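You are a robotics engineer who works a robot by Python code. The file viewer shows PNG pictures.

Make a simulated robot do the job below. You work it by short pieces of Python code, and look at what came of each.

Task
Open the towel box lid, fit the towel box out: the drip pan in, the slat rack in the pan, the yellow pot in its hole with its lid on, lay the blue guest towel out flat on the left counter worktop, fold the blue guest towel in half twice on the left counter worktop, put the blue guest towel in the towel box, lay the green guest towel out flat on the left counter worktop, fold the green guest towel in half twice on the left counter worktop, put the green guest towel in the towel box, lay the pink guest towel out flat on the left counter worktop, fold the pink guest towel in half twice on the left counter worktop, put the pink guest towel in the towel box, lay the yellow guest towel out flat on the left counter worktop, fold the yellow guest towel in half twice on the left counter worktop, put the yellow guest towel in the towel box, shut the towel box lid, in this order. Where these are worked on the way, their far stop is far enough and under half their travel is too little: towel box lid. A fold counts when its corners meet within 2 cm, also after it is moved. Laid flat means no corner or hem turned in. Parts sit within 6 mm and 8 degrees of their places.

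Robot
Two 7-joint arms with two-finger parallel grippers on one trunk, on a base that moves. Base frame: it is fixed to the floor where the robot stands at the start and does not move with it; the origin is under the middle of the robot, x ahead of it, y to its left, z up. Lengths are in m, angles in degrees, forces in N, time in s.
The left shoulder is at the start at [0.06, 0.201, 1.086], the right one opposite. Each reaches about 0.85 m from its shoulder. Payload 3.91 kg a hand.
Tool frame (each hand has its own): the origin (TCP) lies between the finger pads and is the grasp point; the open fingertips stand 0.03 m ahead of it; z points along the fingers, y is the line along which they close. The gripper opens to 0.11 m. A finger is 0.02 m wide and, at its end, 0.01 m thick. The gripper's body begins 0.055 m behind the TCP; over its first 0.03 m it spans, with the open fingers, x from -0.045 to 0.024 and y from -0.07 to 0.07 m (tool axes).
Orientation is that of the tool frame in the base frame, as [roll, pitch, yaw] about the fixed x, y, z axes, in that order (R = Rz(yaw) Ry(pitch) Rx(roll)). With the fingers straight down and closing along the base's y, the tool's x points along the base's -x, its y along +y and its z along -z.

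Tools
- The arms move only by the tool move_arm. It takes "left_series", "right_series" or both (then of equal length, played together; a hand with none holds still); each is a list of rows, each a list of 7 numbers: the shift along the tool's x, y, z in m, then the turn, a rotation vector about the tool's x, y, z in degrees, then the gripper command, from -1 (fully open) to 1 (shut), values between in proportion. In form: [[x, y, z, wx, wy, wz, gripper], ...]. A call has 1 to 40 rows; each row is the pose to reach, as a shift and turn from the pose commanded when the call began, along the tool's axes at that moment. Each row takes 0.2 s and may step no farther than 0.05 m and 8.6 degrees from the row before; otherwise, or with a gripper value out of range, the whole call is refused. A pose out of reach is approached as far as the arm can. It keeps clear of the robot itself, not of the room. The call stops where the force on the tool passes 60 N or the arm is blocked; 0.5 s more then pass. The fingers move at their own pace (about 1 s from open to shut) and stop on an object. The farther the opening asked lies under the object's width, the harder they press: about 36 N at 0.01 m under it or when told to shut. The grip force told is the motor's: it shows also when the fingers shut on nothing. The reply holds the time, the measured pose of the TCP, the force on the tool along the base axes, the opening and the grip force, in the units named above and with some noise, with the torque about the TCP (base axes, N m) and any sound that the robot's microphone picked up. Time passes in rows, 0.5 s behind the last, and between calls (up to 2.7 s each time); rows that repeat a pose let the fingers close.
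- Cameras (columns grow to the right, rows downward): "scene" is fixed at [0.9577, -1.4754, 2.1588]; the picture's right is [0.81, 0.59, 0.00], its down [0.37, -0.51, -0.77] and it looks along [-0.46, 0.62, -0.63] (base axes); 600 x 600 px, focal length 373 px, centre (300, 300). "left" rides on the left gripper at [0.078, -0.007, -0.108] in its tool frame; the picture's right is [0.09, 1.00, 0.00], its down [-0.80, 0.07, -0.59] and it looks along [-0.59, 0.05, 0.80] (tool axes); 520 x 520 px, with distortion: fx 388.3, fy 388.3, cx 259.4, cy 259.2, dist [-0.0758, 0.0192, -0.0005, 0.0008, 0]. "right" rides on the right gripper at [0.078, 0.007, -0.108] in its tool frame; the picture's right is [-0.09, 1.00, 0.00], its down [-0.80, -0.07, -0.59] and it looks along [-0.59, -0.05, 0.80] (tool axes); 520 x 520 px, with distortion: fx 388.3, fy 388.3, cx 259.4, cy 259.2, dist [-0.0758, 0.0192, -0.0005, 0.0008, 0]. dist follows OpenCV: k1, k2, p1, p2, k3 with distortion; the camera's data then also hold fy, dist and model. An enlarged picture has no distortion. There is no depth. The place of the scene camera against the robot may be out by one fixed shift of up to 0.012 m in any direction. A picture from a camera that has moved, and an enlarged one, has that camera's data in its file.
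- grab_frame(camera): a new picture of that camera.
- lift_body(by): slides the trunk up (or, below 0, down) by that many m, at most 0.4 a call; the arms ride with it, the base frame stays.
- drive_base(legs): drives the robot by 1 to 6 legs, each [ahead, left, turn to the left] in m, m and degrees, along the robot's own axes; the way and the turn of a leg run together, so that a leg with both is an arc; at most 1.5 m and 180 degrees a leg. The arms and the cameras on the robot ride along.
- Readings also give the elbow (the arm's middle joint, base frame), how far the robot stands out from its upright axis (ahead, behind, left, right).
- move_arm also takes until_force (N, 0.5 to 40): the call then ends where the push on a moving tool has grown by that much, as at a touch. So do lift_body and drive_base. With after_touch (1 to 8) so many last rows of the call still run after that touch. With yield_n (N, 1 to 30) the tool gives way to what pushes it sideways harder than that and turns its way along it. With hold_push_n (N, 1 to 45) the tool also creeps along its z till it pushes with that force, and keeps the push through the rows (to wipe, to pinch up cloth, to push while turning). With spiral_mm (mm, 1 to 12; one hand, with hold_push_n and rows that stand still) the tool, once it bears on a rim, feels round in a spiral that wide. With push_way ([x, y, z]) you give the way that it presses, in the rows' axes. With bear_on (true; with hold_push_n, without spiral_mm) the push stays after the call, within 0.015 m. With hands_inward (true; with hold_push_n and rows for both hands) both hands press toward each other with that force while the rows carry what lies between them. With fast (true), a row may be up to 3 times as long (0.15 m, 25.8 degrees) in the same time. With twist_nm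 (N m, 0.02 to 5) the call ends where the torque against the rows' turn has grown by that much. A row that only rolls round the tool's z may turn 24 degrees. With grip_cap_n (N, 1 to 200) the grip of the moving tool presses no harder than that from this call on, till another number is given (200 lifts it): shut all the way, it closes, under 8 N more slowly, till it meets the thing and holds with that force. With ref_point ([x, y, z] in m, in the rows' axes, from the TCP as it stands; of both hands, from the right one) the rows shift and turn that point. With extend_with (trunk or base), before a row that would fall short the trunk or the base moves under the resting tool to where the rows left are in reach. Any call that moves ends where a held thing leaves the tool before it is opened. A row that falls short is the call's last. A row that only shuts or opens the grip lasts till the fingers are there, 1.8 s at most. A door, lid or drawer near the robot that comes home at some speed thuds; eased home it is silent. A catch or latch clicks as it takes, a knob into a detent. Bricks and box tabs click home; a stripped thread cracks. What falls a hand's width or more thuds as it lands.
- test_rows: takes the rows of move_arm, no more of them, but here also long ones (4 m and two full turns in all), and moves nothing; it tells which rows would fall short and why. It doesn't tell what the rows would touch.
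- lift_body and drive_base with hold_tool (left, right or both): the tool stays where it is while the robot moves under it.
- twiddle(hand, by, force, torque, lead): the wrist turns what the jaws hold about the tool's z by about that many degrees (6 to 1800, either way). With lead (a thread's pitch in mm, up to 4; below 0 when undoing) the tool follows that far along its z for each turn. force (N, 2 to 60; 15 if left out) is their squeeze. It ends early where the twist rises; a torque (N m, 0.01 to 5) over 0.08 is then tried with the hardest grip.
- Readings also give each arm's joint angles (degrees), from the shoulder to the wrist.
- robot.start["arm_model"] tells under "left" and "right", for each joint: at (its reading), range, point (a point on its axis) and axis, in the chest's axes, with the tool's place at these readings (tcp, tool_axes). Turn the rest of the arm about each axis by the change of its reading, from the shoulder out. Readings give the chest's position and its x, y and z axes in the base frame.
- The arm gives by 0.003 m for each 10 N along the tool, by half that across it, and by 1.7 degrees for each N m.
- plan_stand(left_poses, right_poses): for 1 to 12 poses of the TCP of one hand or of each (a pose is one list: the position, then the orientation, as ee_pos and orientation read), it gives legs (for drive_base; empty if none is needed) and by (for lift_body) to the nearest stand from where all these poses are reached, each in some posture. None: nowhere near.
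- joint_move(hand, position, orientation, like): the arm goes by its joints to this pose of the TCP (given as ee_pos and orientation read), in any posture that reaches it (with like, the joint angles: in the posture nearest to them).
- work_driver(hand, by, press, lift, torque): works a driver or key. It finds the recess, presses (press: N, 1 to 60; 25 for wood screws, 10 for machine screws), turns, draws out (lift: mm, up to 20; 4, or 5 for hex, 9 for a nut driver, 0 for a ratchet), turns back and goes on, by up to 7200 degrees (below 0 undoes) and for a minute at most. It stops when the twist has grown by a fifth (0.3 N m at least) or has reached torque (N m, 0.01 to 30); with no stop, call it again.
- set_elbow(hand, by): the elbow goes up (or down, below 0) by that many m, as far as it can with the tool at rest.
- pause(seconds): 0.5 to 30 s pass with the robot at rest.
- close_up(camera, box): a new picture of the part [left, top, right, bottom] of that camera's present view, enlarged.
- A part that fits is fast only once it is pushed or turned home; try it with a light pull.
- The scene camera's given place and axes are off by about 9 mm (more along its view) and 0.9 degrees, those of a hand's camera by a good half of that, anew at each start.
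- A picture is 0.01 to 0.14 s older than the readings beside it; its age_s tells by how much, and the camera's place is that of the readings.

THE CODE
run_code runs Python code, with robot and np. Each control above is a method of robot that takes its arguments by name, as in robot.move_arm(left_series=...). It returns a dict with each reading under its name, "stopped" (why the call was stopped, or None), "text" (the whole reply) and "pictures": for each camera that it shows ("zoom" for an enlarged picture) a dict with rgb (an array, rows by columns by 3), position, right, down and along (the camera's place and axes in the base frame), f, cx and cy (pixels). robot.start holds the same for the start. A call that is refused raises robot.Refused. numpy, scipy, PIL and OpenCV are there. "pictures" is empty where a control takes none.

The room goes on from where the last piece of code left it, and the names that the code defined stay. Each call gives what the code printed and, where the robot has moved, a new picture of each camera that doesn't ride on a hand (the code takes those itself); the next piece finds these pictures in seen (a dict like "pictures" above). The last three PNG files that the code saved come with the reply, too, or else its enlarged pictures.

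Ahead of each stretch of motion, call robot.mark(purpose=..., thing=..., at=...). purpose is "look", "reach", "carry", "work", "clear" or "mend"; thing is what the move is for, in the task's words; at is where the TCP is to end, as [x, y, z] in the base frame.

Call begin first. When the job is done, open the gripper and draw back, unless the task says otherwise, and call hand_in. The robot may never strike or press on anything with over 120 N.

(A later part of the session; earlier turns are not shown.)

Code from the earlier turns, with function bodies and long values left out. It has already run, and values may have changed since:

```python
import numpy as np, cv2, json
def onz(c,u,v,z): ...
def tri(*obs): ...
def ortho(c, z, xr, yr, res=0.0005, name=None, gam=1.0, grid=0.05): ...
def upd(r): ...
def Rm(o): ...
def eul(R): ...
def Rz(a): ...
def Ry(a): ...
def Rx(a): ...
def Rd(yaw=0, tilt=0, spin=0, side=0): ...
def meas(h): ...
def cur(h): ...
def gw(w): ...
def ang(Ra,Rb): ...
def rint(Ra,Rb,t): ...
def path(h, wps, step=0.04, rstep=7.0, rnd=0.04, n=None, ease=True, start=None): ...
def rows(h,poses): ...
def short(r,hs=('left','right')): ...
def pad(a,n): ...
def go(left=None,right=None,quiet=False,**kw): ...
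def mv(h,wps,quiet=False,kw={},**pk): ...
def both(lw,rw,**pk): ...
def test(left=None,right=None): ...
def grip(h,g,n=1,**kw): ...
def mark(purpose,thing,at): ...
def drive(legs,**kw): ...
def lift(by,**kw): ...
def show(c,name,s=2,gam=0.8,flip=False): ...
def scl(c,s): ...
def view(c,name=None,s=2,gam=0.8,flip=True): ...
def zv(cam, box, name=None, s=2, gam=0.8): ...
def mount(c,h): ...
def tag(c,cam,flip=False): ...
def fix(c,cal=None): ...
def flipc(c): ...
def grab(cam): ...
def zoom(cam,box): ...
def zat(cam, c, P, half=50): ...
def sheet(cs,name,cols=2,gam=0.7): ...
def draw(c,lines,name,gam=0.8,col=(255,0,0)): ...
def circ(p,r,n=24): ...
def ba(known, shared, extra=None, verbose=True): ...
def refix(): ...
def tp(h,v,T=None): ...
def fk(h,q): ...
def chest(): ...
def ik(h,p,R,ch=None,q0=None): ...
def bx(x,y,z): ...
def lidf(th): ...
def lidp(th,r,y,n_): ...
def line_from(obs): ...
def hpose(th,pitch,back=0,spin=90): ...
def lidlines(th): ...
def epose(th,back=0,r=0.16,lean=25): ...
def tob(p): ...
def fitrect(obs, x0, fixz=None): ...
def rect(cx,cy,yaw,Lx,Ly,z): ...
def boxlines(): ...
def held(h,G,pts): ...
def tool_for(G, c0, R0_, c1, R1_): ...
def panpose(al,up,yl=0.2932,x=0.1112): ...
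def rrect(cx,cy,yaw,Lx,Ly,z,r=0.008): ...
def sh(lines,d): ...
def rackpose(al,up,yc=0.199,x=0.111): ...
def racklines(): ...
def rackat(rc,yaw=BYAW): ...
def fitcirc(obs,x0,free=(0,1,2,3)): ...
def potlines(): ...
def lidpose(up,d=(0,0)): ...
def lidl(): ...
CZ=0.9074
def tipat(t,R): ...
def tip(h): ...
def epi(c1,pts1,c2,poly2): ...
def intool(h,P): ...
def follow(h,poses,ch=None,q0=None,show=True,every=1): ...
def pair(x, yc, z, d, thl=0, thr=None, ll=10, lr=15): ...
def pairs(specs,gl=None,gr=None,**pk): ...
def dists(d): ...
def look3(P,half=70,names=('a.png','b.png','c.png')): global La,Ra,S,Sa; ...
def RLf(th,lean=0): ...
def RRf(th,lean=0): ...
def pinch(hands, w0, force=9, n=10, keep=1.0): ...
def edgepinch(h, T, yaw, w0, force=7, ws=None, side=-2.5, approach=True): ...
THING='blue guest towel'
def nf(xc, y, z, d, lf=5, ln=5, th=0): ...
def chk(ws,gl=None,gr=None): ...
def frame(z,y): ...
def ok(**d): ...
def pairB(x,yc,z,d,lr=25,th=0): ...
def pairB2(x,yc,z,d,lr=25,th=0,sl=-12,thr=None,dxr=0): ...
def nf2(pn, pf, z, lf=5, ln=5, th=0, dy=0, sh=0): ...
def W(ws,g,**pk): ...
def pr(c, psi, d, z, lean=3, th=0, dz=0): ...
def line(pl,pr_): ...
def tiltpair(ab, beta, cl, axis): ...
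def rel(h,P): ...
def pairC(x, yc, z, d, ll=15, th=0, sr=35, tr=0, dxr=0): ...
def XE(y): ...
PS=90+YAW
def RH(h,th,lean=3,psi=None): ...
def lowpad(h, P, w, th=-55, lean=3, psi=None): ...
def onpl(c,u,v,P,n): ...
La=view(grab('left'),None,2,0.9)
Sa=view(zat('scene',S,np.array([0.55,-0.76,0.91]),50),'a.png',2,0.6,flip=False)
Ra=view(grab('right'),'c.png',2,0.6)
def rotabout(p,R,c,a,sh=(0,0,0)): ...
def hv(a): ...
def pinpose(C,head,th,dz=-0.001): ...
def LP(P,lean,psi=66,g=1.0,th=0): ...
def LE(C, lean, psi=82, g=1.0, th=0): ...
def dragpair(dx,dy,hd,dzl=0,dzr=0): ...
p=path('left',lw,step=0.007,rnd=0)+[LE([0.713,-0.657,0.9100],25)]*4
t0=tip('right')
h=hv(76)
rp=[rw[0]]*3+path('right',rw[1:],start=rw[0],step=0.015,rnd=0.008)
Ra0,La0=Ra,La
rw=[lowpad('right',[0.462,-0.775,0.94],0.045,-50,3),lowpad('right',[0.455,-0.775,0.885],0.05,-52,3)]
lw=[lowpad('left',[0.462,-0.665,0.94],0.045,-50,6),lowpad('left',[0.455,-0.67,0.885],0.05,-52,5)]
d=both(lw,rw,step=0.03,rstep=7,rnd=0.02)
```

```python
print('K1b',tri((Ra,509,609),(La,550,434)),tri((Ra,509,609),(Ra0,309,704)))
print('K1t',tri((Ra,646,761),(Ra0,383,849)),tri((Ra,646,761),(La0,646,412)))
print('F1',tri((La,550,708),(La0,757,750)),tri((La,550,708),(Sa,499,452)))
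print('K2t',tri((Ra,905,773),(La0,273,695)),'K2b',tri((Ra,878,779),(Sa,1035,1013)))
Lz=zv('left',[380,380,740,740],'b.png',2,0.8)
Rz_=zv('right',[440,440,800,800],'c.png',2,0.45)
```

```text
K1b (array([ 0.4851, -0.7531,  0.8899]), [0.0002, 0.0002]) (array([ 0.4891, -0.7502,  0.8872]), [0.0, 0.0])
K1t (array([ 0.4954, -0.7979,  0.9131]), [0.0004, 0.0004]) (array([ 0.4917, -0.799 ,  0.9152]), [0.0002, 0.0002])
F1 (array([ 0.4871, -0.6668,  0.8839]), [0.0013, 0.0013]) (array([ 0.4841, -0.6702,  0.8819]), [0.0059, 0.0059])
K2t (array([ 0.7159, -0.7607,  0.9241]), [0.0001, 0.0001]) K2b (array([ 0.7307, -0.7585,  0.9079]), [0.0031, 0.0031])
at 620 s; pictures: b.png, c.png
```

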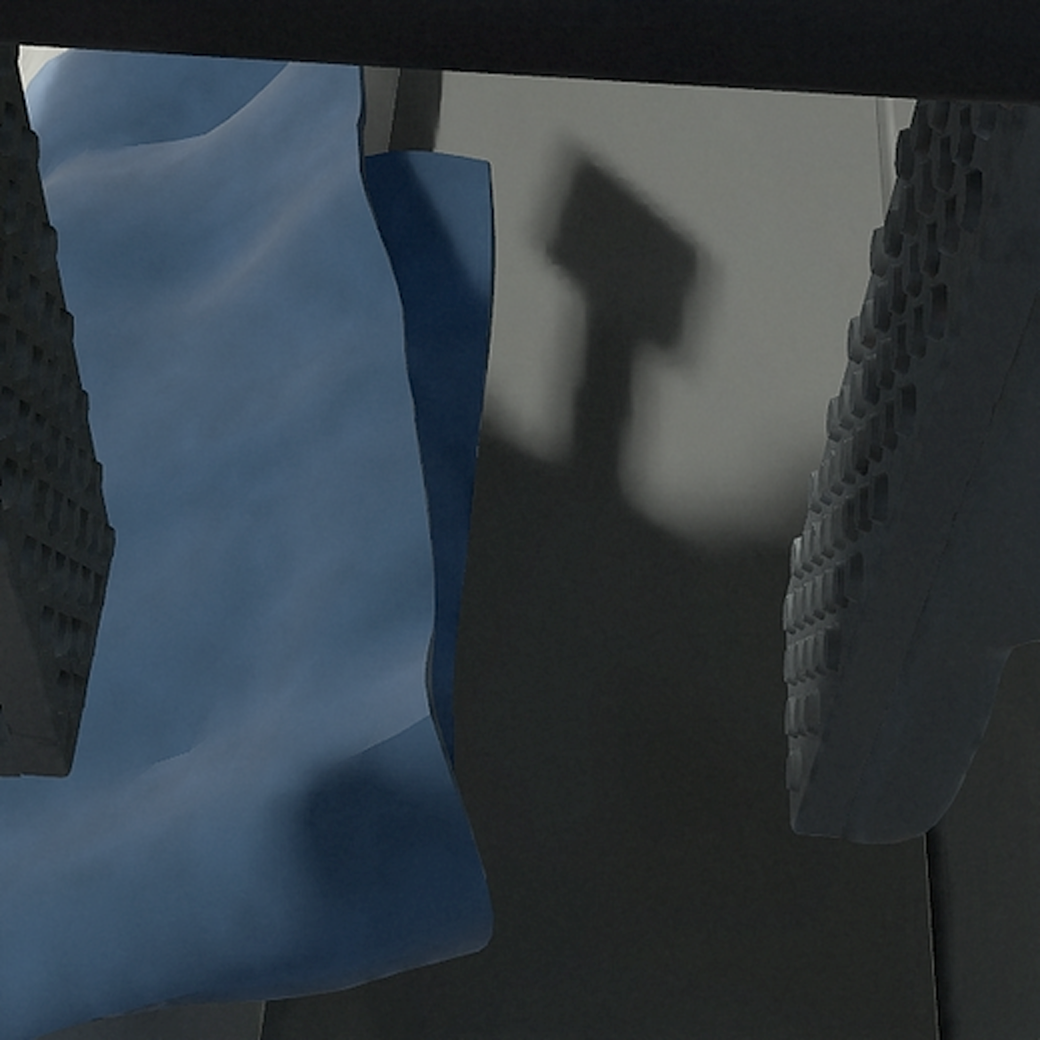

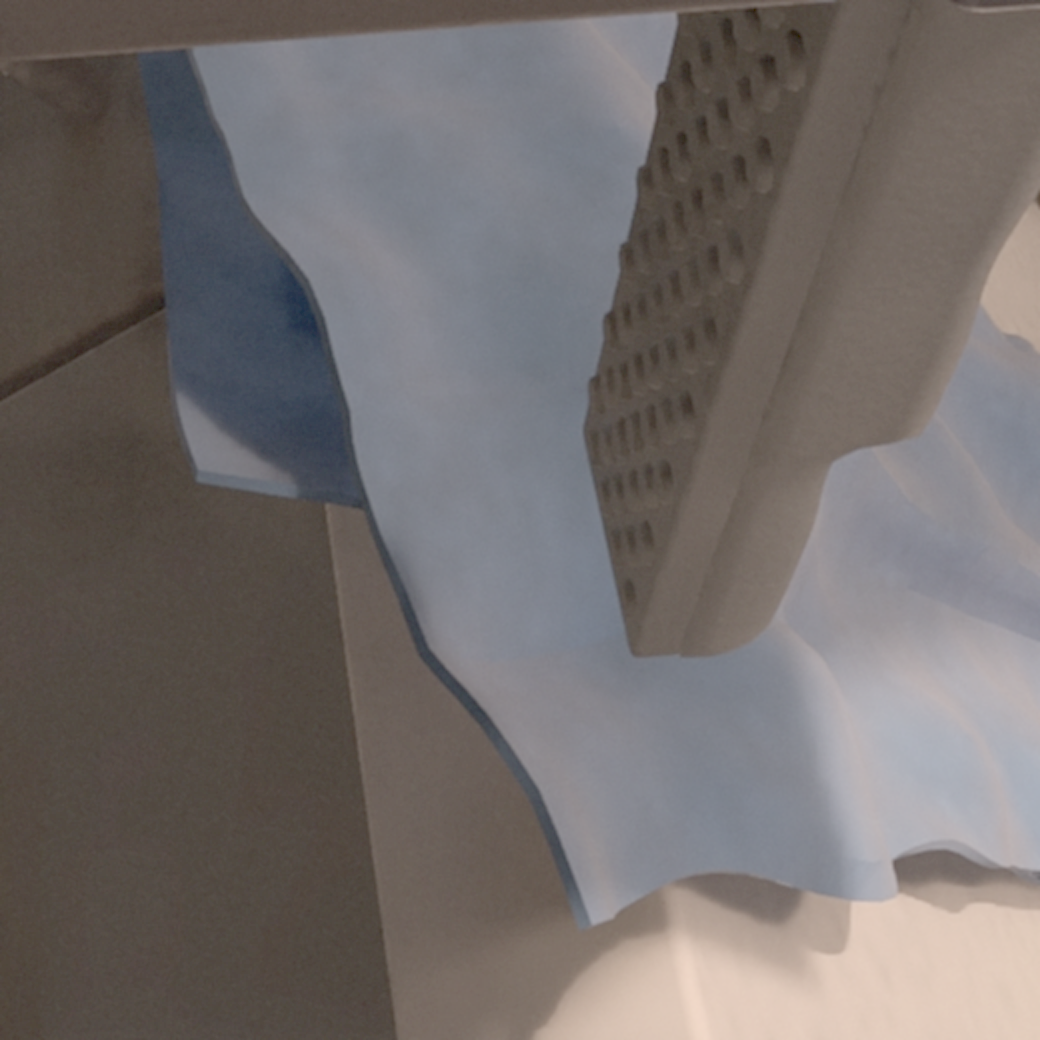

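```python
def rp_(x,y,z,w,lean=6): return lowpad('right',[x,y,z],w,-52,lean)
rw=[rp_(0.458,-0.777,0.863,0.033),rp_(0.487,-0.777,0.864,0.033),rp_(0.489,-0.777,0.886,0.033),rp_(0.490,-0.746,0.885,0.033,10)]
lw=[lowpad('left',[0.455,-0.655,0.95],0.02,-40,15),LE([0.50,-0.66,0.975],28,PS,1.0,-15),LE([0.545,-0.690,0.955],35,PS,1.0,5)]
lp=path('left',lw,step=0.03,rstep=6,rnd=0.025)
rp=[rp_(0.455,-0.775,0.878,0.033,3)]*2
rp+=path('right',rw,start=rp[0],step=0.009,rnd=0.005)
n=max(len(lp),len(rp)); print(len(lp),len(rp))
if ok(left=pad(lp,n),right=pad(rp,n)):
    mark('mend',THING,rw[-1][0]); go(left=lp,right=rp)
    look3(np.array([0.55,-0.72,0.91]),50)
```

```text
13 14
every row is in reach
t=623.2 stop=None
 l p=[0.5476, -0.6805, 0.9845] o=[-173.8, 34.8, 91.3] F=[-0.8, 0.4, 0.1] M=[-0.03, -0.09, 0.07] w=0.0000 gf=28.5 q=[7.6, 55.3, 43.0, 86.9, -25.3, 48.3, -50.6]
 r p=[0.4755, -0.7496, 0.9177] o=[-127.7, 5.9, -84.7] F=[0.8, 0.0, -0.6] M=[-0.01, 0.03, -0.02] w=0.0328 gf=0.1 q=[-50.2, 55.5, -47.6, 142.5, -10.3, -54.1, -59.8]
  >> left joints allow a turn about the tool's z of: [140.0, -270.0] | right joints allow a turn about the tool's z of: [360.0, -120.0]
at 623 s; pictures: scene, a.png, b.png, c.png
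```

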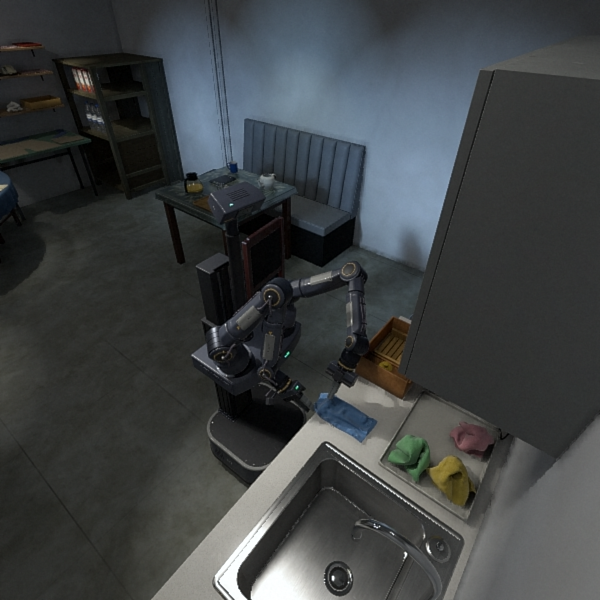

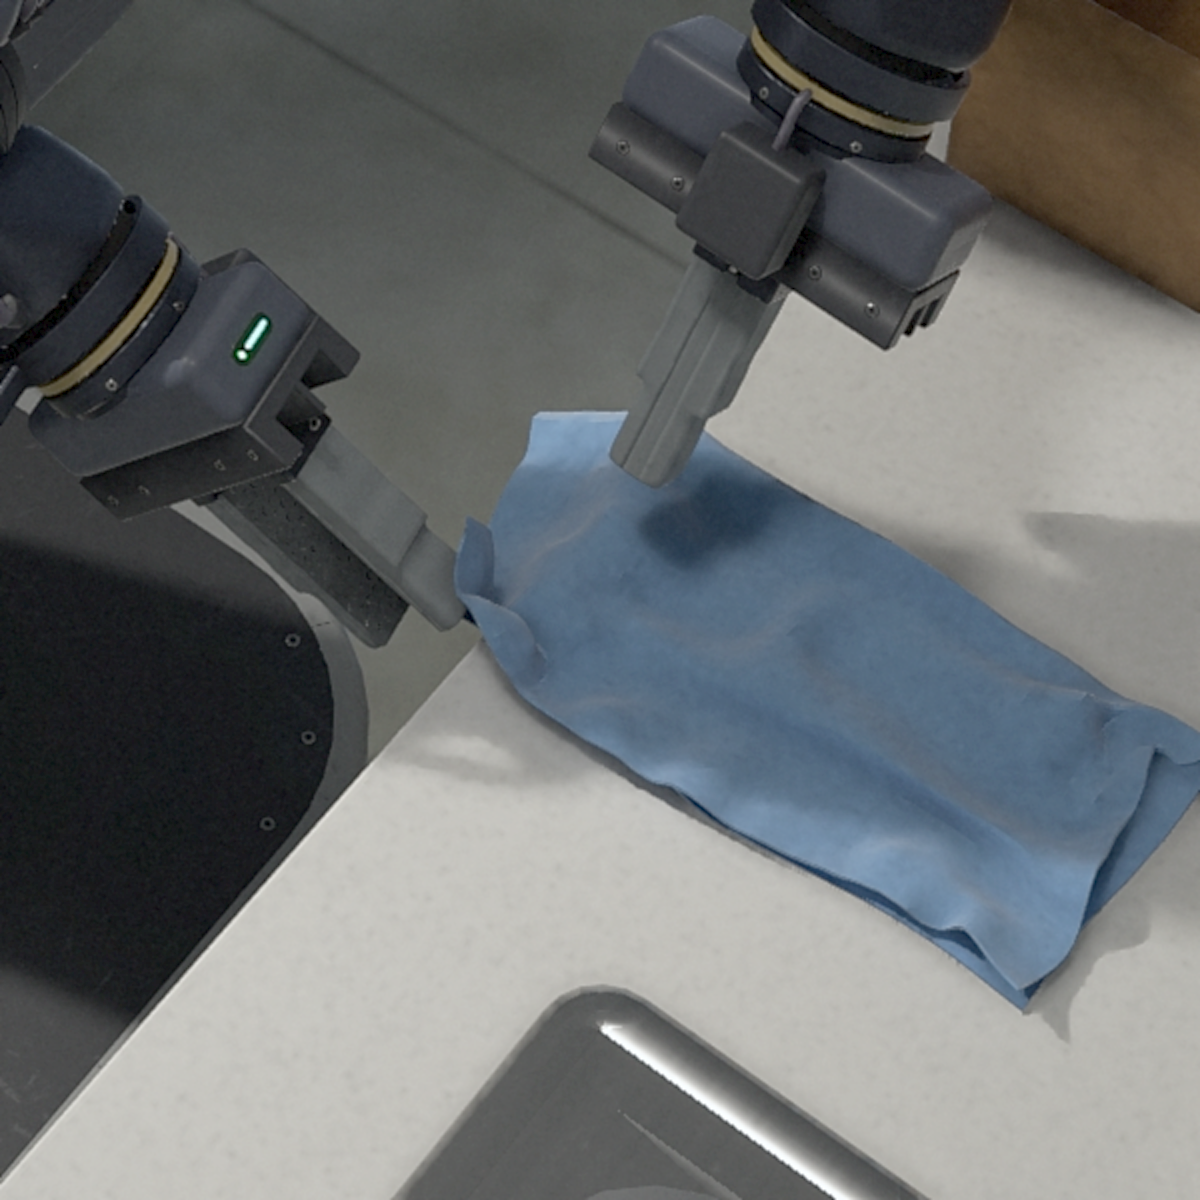

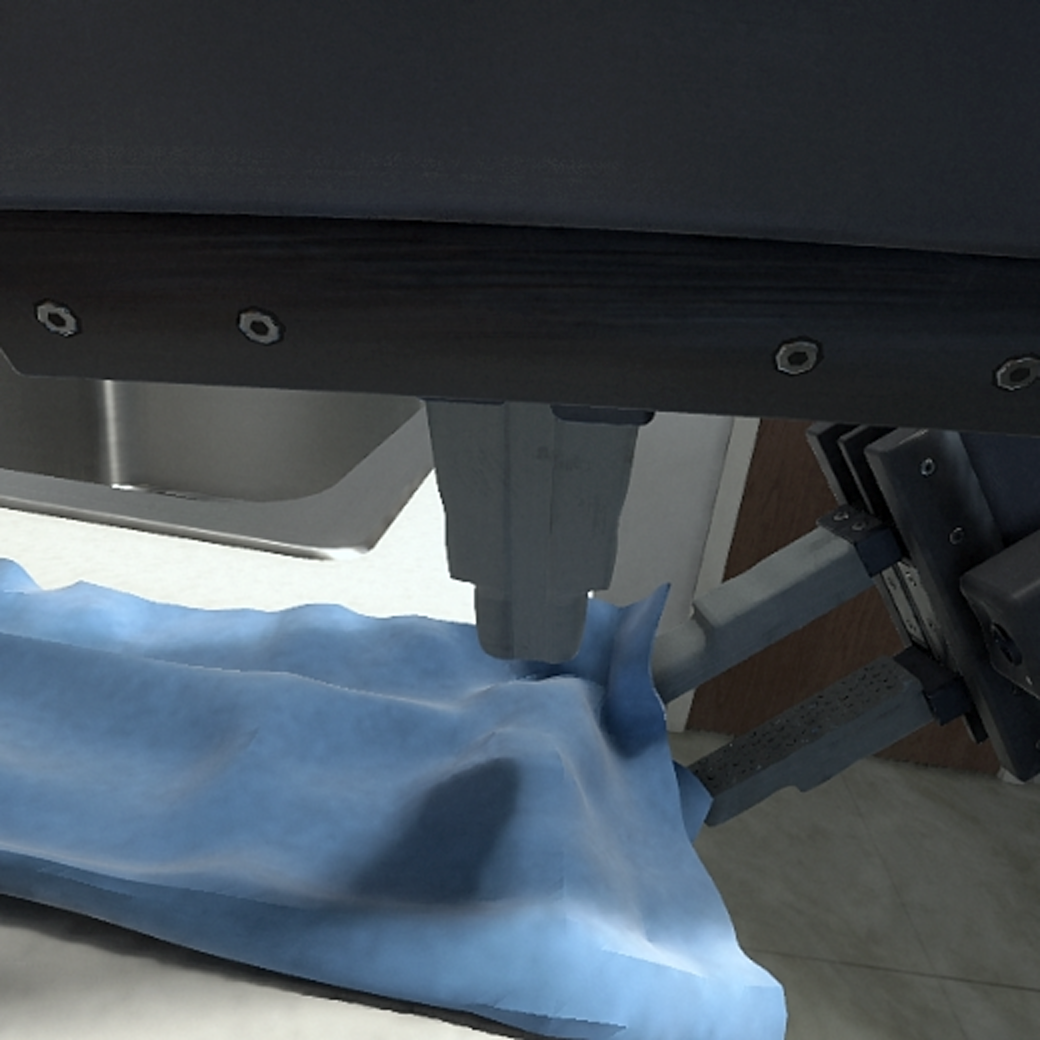

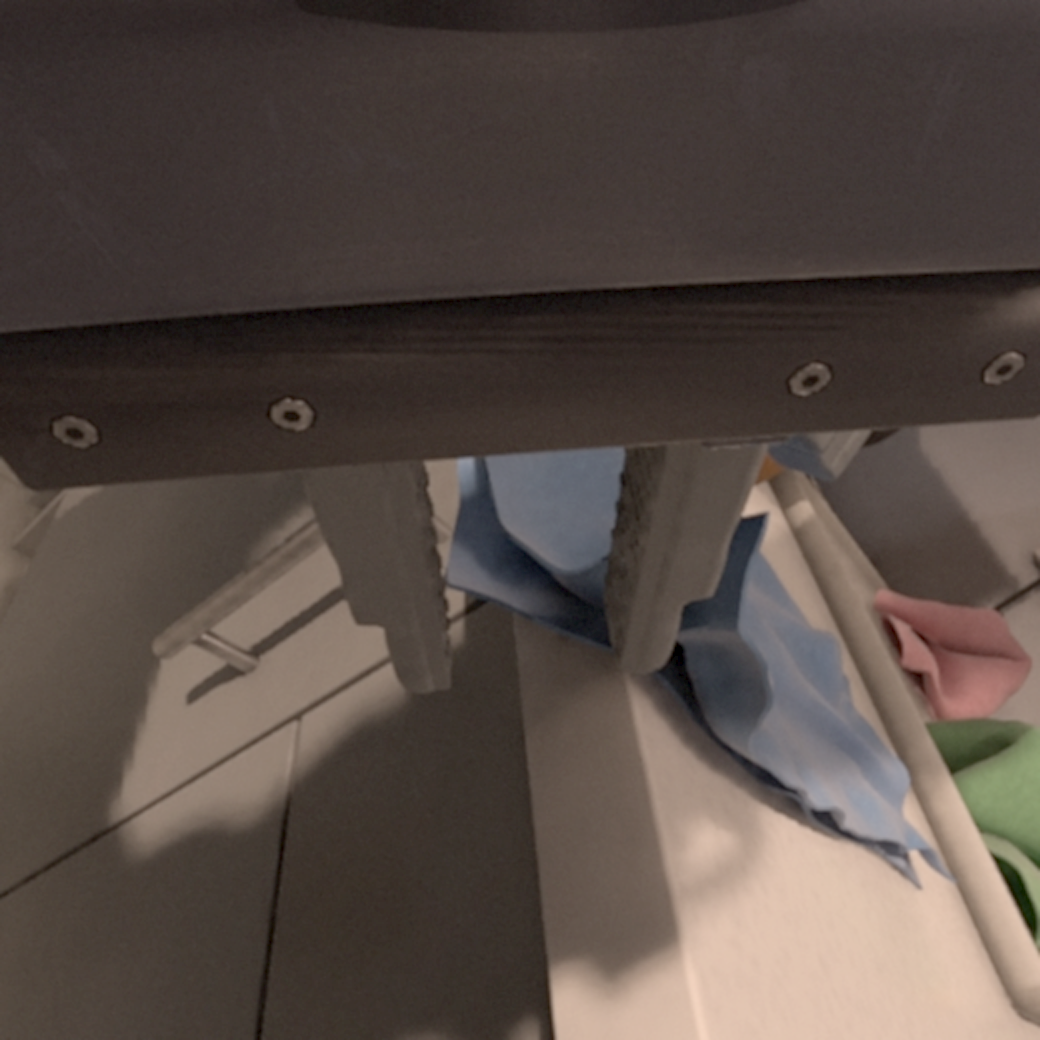

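```python
Lz=zv('left',[560,560,860,860],'b.png',2,0.8)
Rz_=zv('right',[420,440,800,820],'c.png',2,0.45)
for n,a,b in [('K1b',(447,583),(712,795)),('K1b?',(447,583),(675,763)),('K1t',(768,514),(668,583))]:
    P,e=tri((Ra,)+a,(La,)+b); print(n,P,e,rel('right',P))
print(onz(Sa,534,412,0.884))
```

```text
K1b [ 0.4828 -0.7356  0.8932] [0.0013, 0.0013] [-10.7  15.2  -7.5]
K1b? [ 0.4881 -0.7389  0.8956] [0.008, 0.008] [-7.2  9.9 -5.2]
K1t [ 0.5085 -0.7398  0.9539] [0.0009, 0.0009] [-10.4 -48.6 -24.8]
[ 0.4817 -0.6557  0.884 ]
at 623 s; pictures: b.png, c.png
```

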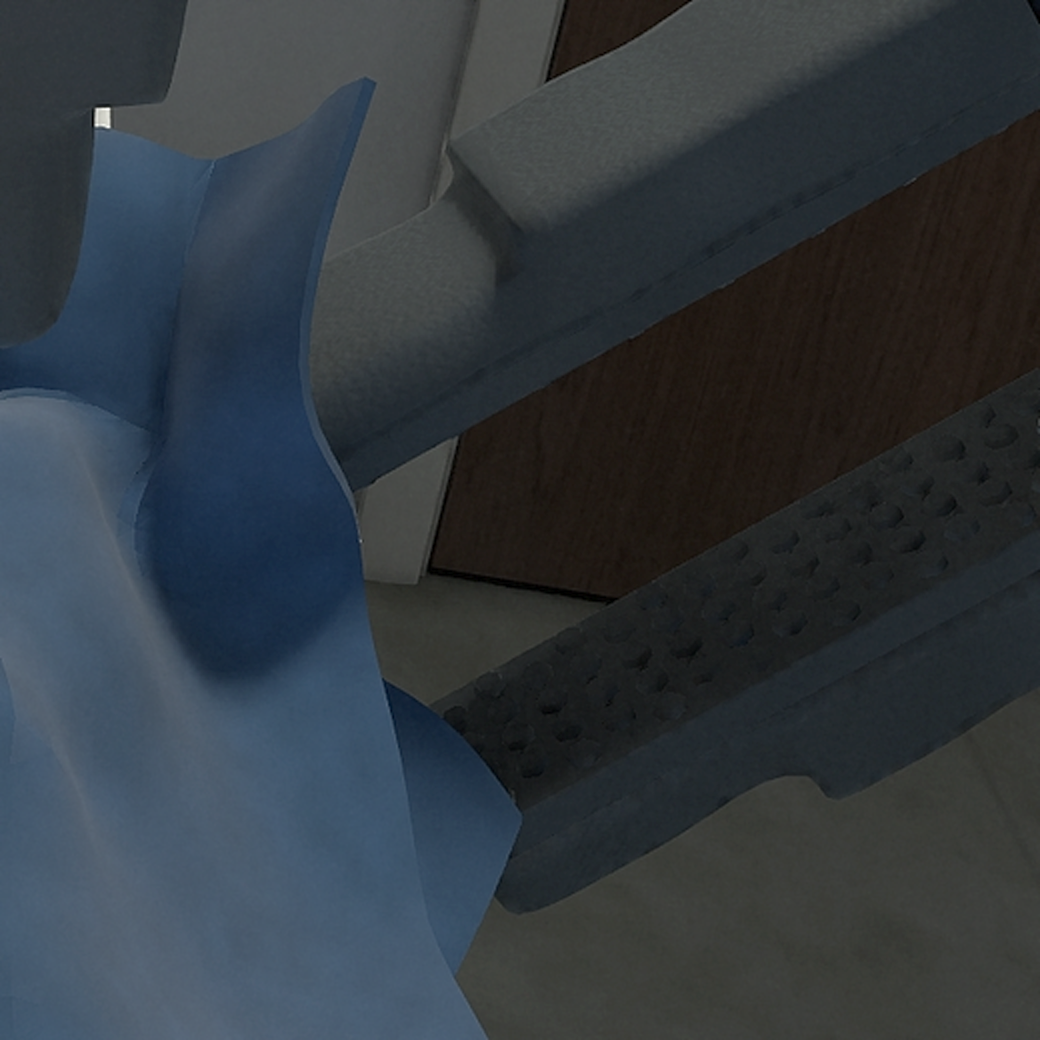

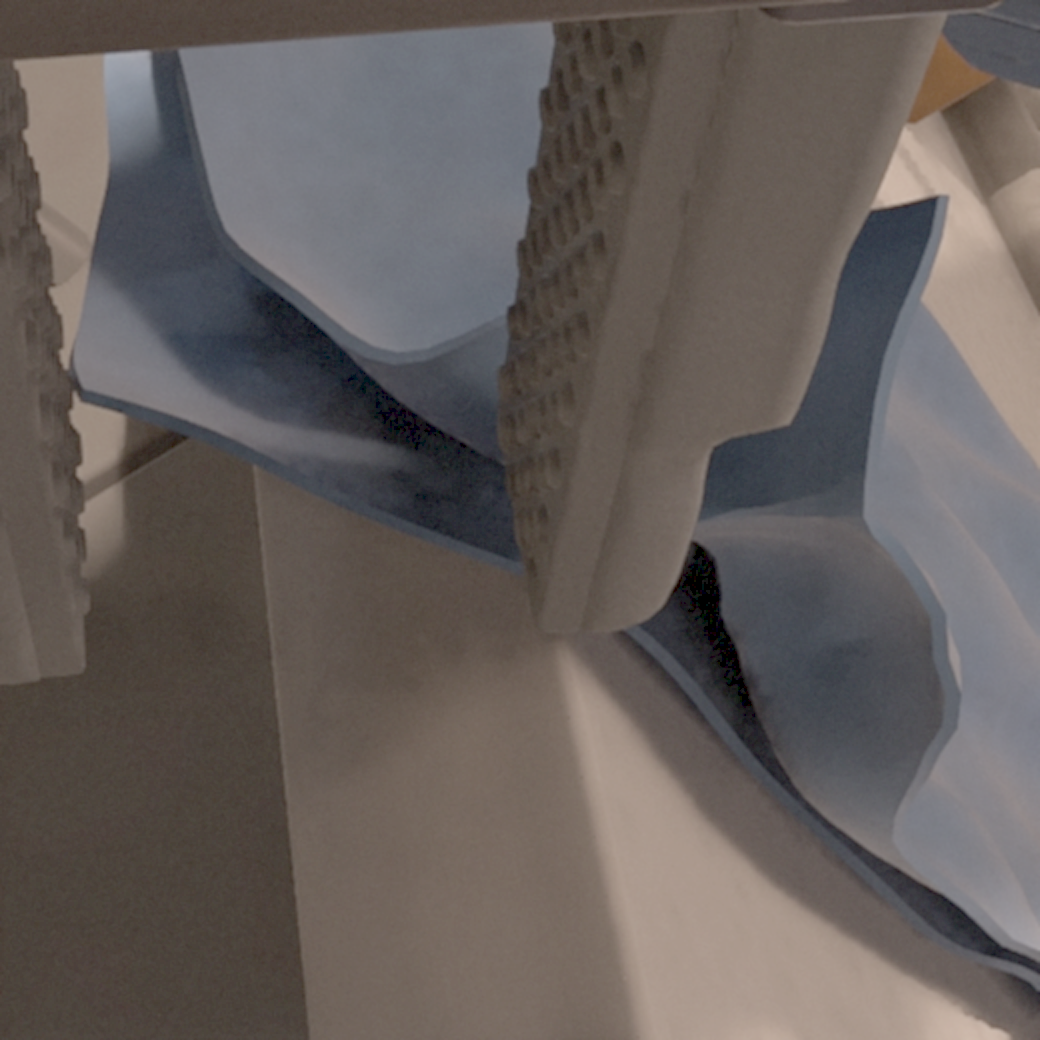

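```python
mark('mend',THING,[0.545,-0.68,0.94])
go(left=path('left',[LE([0.546,-0.688,0.921],35,PS,1.0,2)],step=0.015),quiet=True)
go(left=path('left',[LE([0.546,-0.688,CZ+0.002],35,PS,1.0,2)],n=4),until_force=2.0)
p,R=meas('left'); print(tip('left')+0.01*R[:,0])
U=np.array([0.510,-0.735,0.911]); R=RH('right',-52,10); n_=R[:,1]*np.sign(R[2,1])
rp=[lowpad('right',U-n_*0.033+[0,-0.005,0],0.033,-52,10)]+[lowpad('right',U-n_*w,w,-52,10) for w in (0.033,0.024,0.014,0.005,0,0,0)]
go(right=rp)
look3(np.array([0.55,-0.72,0.91]),50)
Rz_=zv('right',[380,440,800,860],'c.png',2,0.45)
```

```text
t=625.7 stop=stopped in row 4 (left hand): the force on the tool changed by as much as was asked; the commanded pose now lies on the row's line, as far along as the tool got
 l p=[0.5476, -0.6786, 0.9425] o=[-177.5, 35.0, 89.2] F=[-0.8, 0.3, 0.5] M=[-0.01, -0.09, 0.08] w=0.0000 gf=28.6 q=[8.4, 57.9, 40.1, 90.2, -28.7, 40.4, -52.1]
  >> left joints allow a turn about the tool's z of: [140.0, -280.0] | stopped in row 4 (left hand): the force on the tool changed by as much as was asked; the commanded pose now lies on the row's line, as far along as the tool got
[ 0.5462 -0.6876  0.9122]
t=627.8 stop=None
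 r p=[0.4856, -0.7383, 0.9304] o=[-127.9, 5.9, -84.7] F=[0.8, 0.1, -0.7] M=[-0.01, 0.02, -0.03] w=0.0014 gf=36.1 q=[-53.5, 52.5, -48.2, 140.6, -9.5, -47.9, -60.0]
  >> right joints allow a turn about the tool's z of: [360.0, -130.0]
at 628 s; pictures: scene, a.png, b.png, c.png
```

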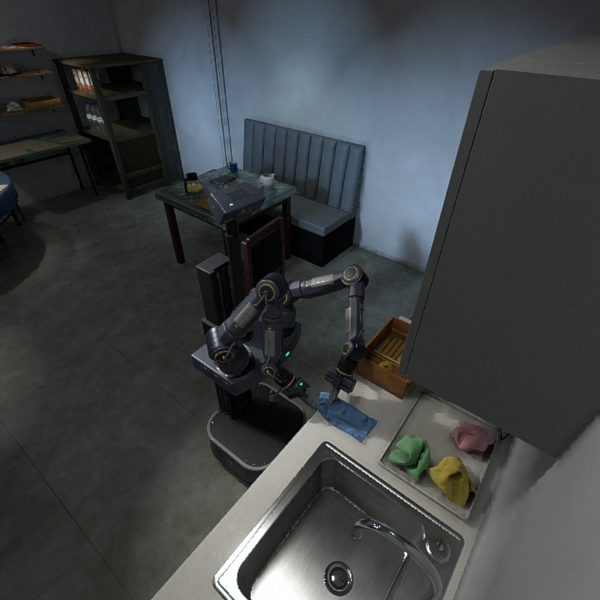

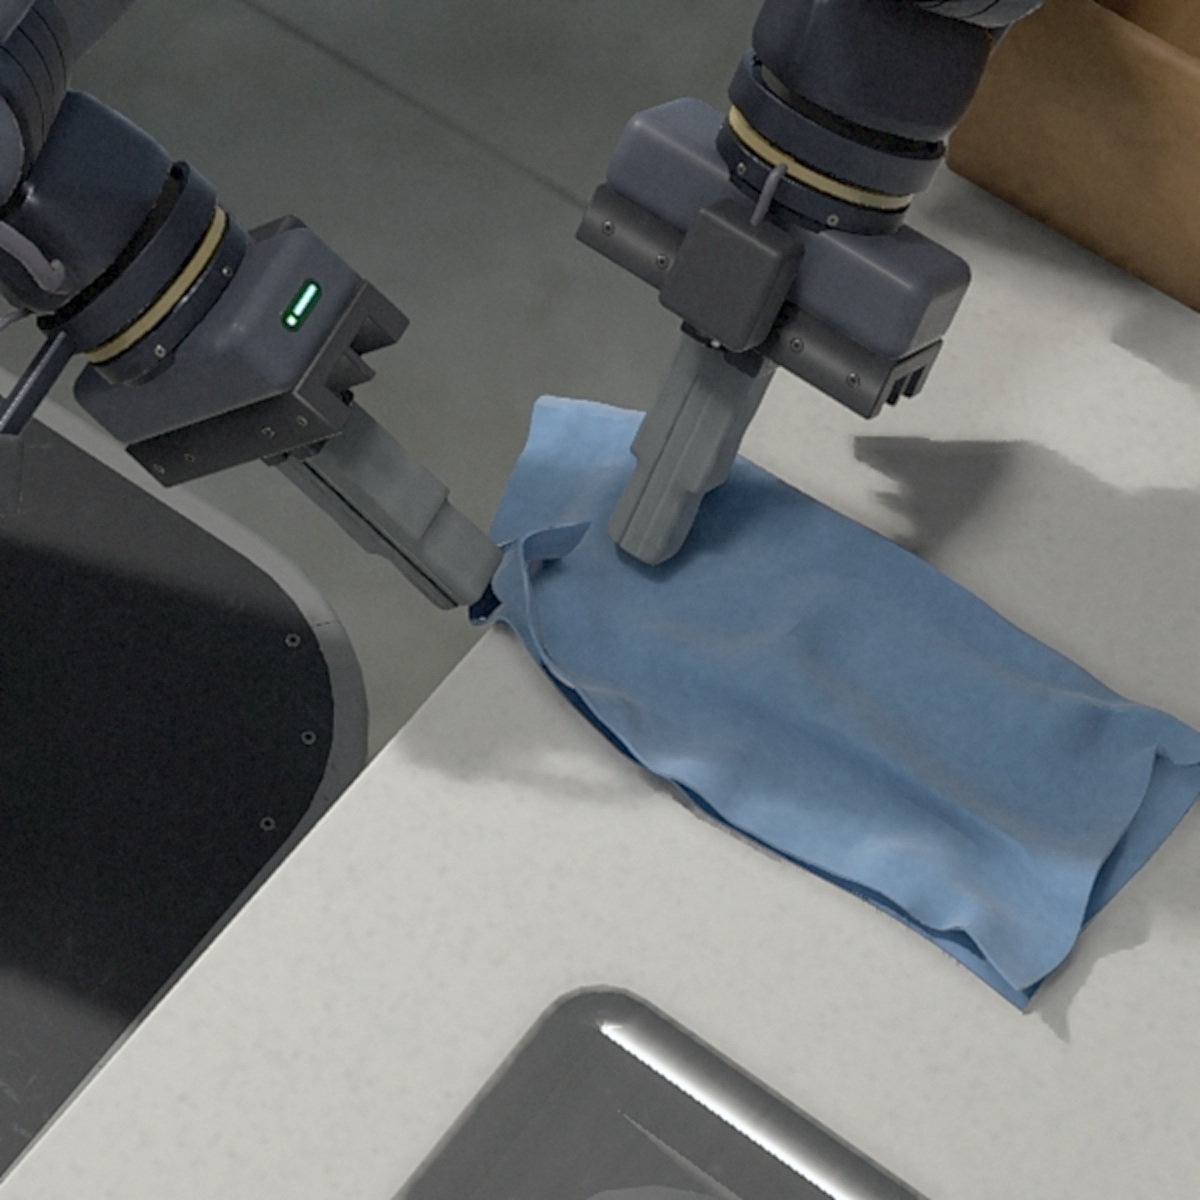

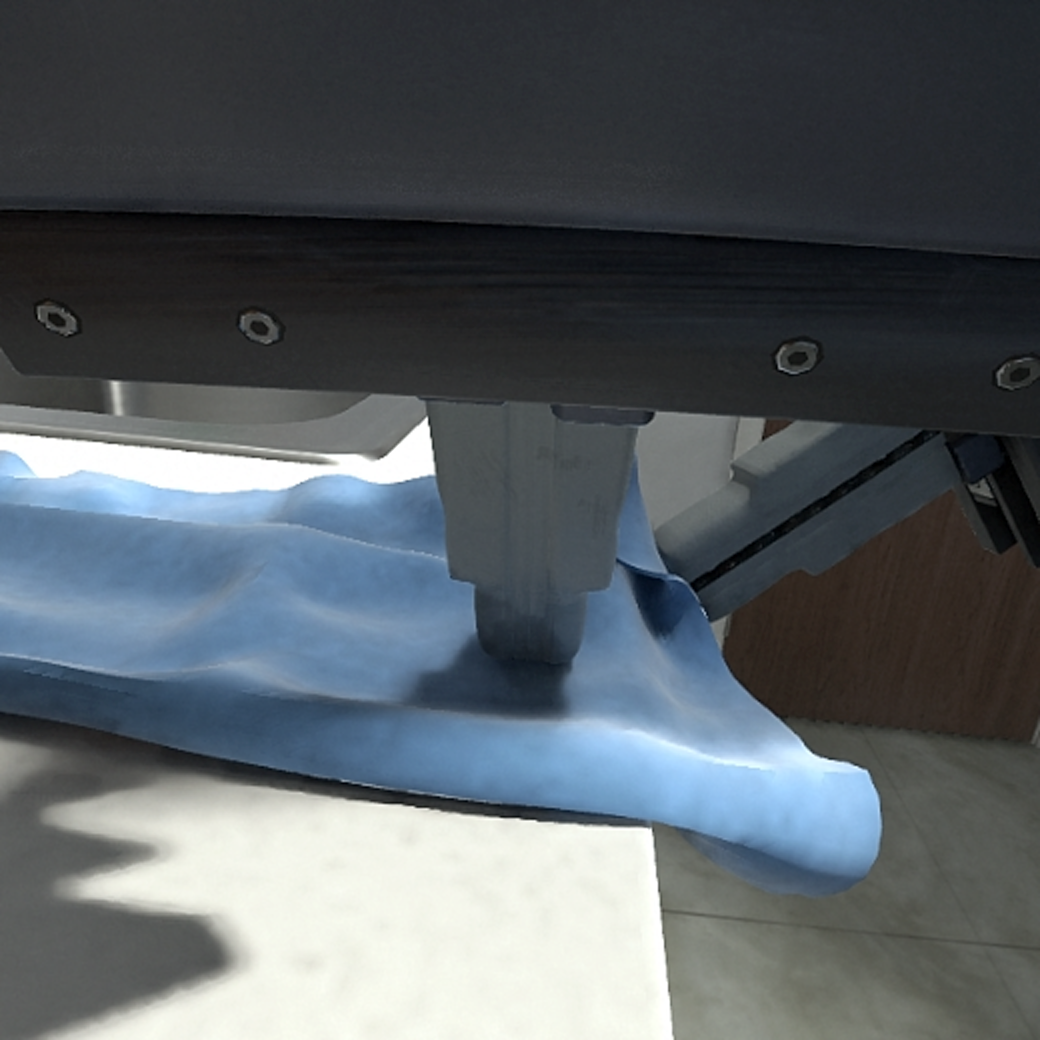

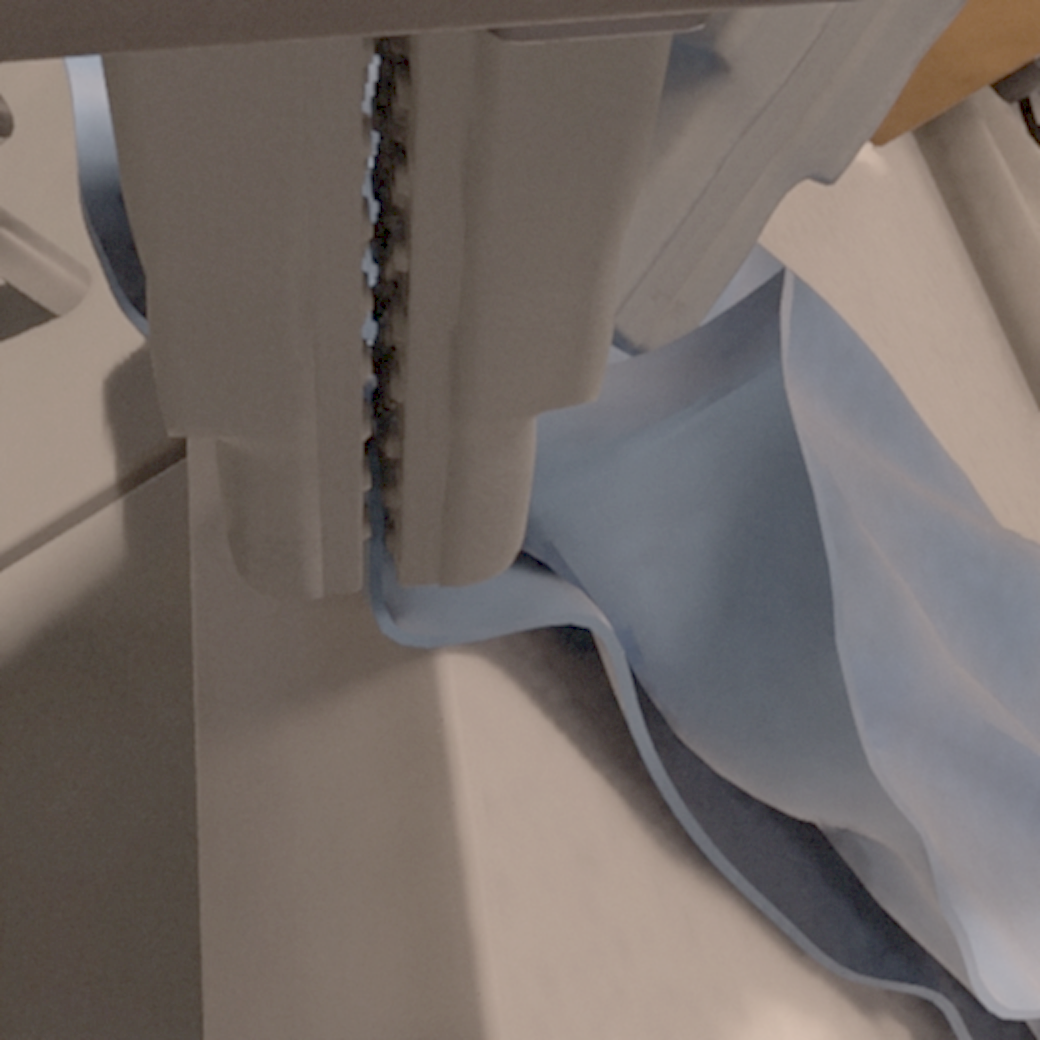

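```python
lw=[LE([0.546,-0.688,0.9114],35,PS,1.0,2),LE([0.551,-0.668,0.9114],35,PS-8,1.0,2)]
rw=[lowpad('right',[0.504,-0.736,0.912],0,-52,10),lowpad('right',[0.497,-0.757,0.913],0,-52,8)]
d=both(lw,rw,step=0.005,rstep=2,rnd=0)
if ok(**d):
    mark('mend',THING,rw[-1][0]); go(**d)
    look3(np.array([0.58,-0.72,0.91]),50)
    Rz_=zv('right',[380,440,800,860],'c.png',2,0.45)
```

```text
every row is in reach
t=629.7 stop=None
 l p=[0.5535, -0.6591, 0.9422] o=[-177.8, 35.0, 81.0] F=[-1.4, -0.6, 2.6] M=[-0.03, -0.07, 0.07] w=0.0000 gf=28.2 q=[11.9, 60.0, 43.3, 86.4, -28.5, 48.5, -62.2]
 r p=[0.4726, -0.7584, 0.9323] o=[-127.9, 4.9, -86.3] F=[1.6, 1.6, -0.6] M=[0.0, 0.04, -0.02] w=0.0014 gf=36.1 q=[-52.6, 51.6, -50.2, 143.7, -10.1, -50.3, -61.1]
  >> left joints allow a turn about the tool's z of: [130.0, -290.0] | right joints allow a turn about the tool's z of: [360.0, -130.0]
at 630 s; pictures: scene, a.png, b.png, c.png
```

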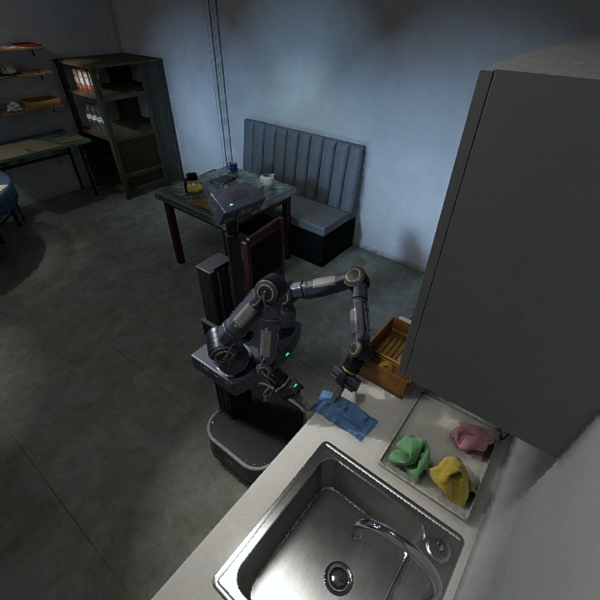

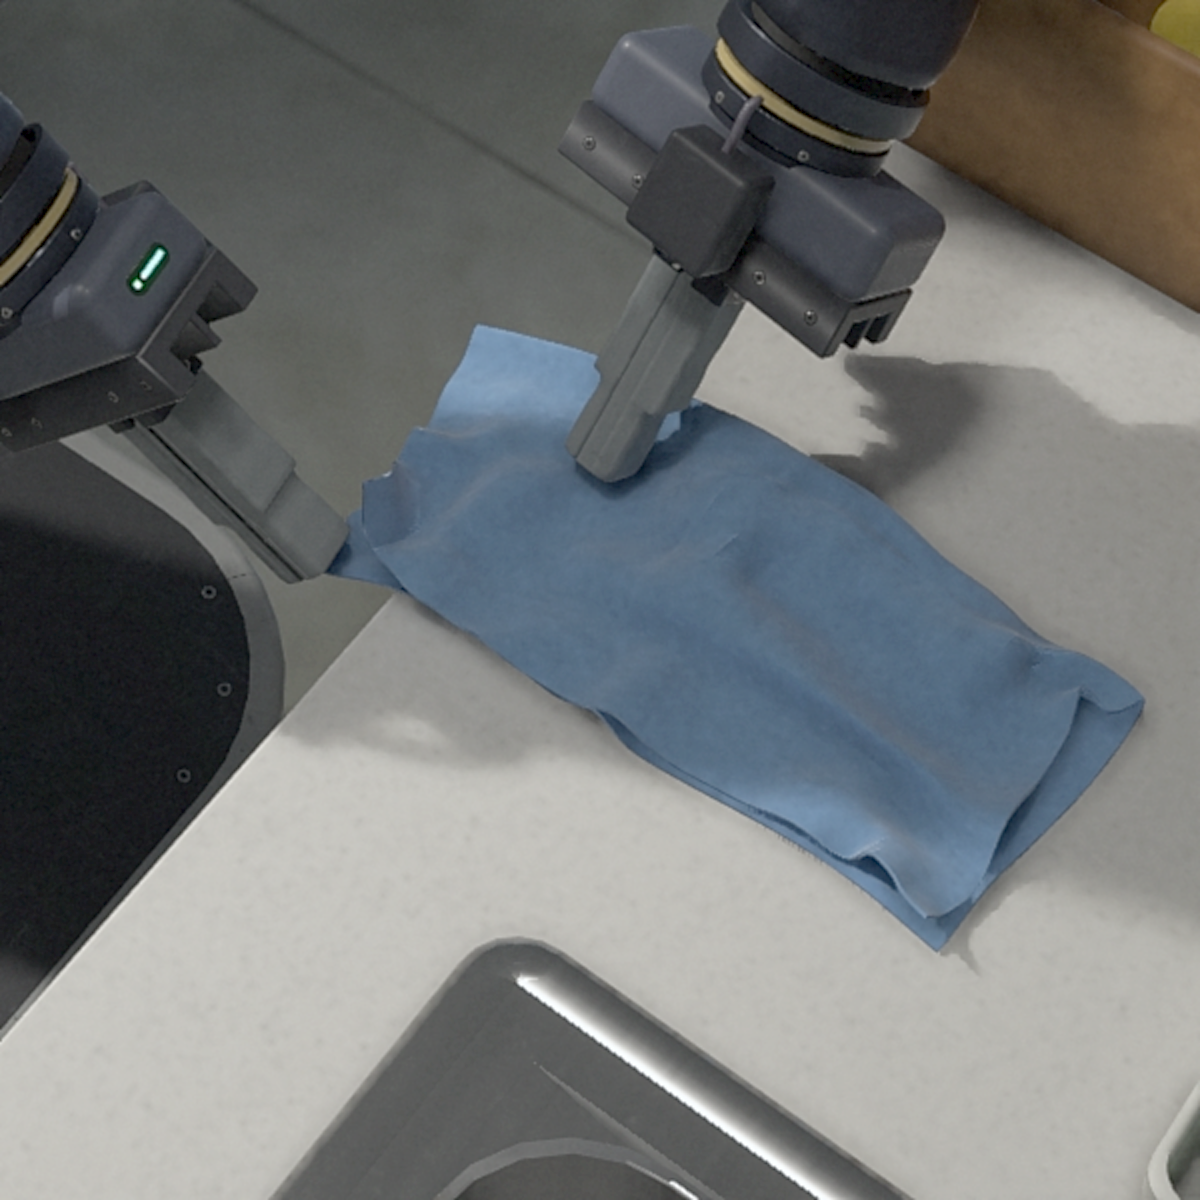

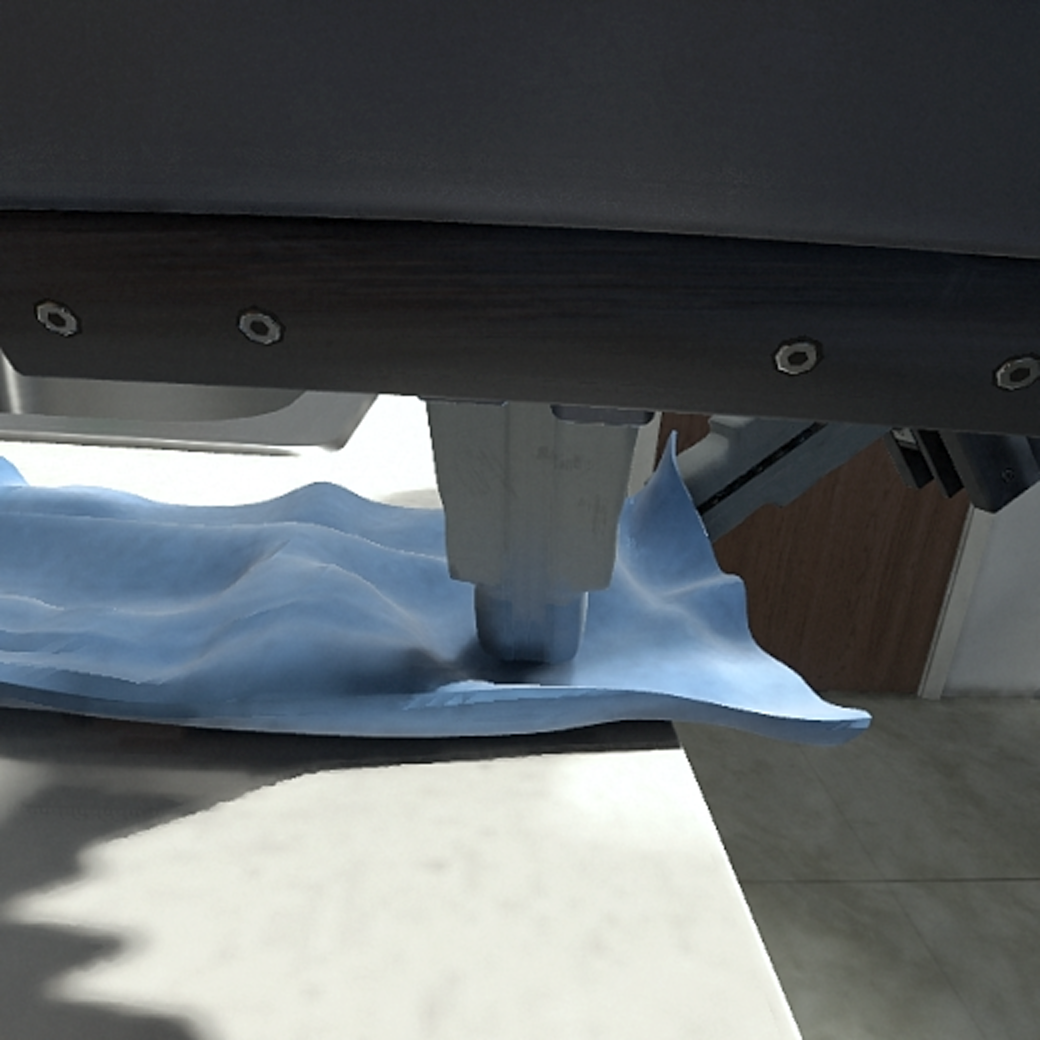

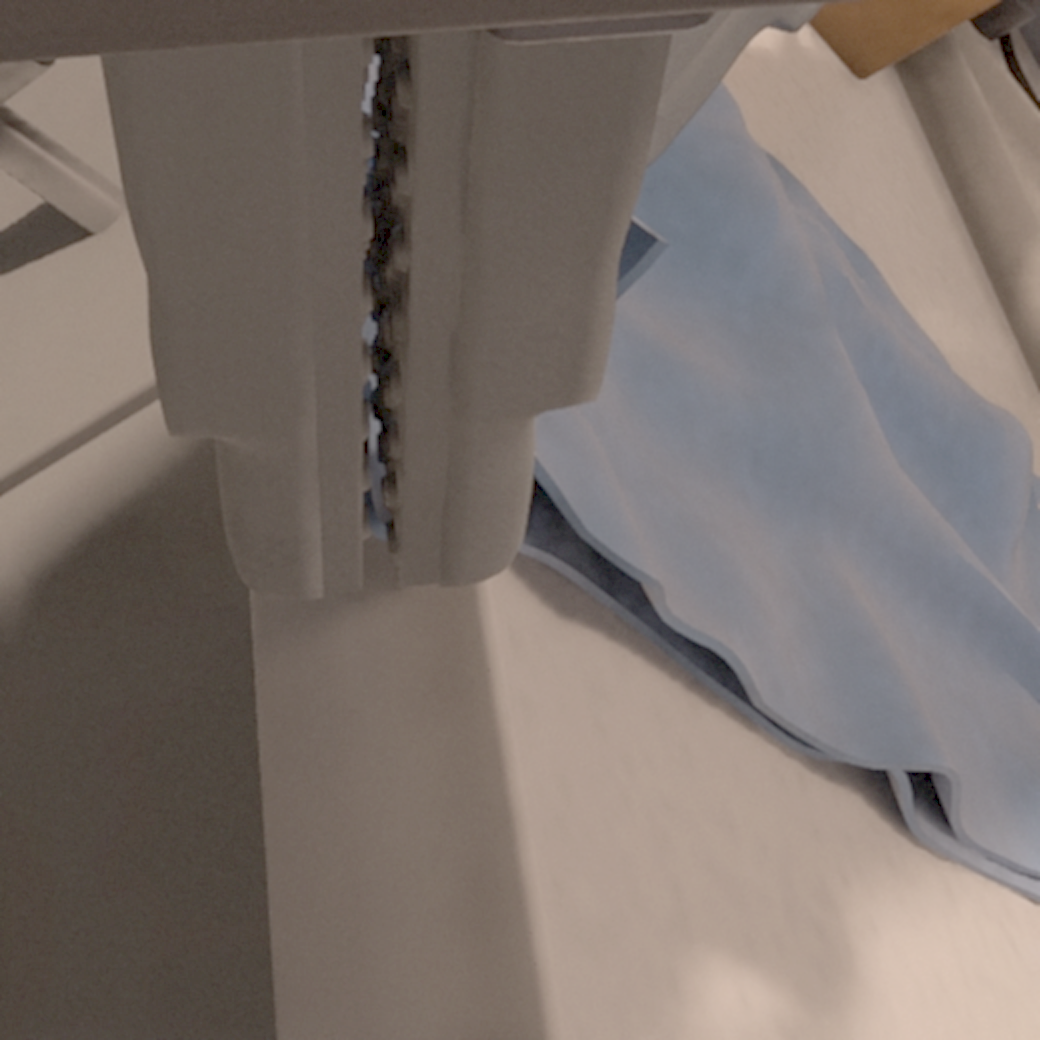

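```python
print(tri((La,673,431),(Rz_,667,240)))
def rq(x,z,w,y=-0.753): return lowpad('right',[x,y,z],w,-52,6)
rp=[rq(0.497,0.911,0.012,-0.757)]*2+path('right',[rq(0.472,0.915,0.016,-0.756),rq(0.456,0.900,0.075),rq(0.462,0.884,0.075),rq(0.490,0.880,0.075)],start=rq(0.497,0.911,0.012,-0.757),step=0.009,rnd=0.006)
if ok(right=rp):
    mark('mend',THING,rp[-1][0]); go(right=rp)
    look3(np.array([0.55,-0.72,0.91]),40)
```

```text
(array([ 0.5038, -0.7406,  0.9442]), [0.0005, 0.0005])
every row is in reach
t=632.6 stop=None
 r p=[0.4885, -0.7553, 0.9291] o=[-128.2, 3.2, -88.1] F=[0.8, 0.6, -0.4] M=[-0.06, 0.05, -0.09] w=0.0745 gf=0.1 q=[-54.4, 53.7, -49.9, 140.4, -6.1, -46.1, -61.1]
  >> right joints allow a turn about the tool's z of: [360.0, -130.0]
at 633 s; pictures: scene, a.png, b.png, c.png
```

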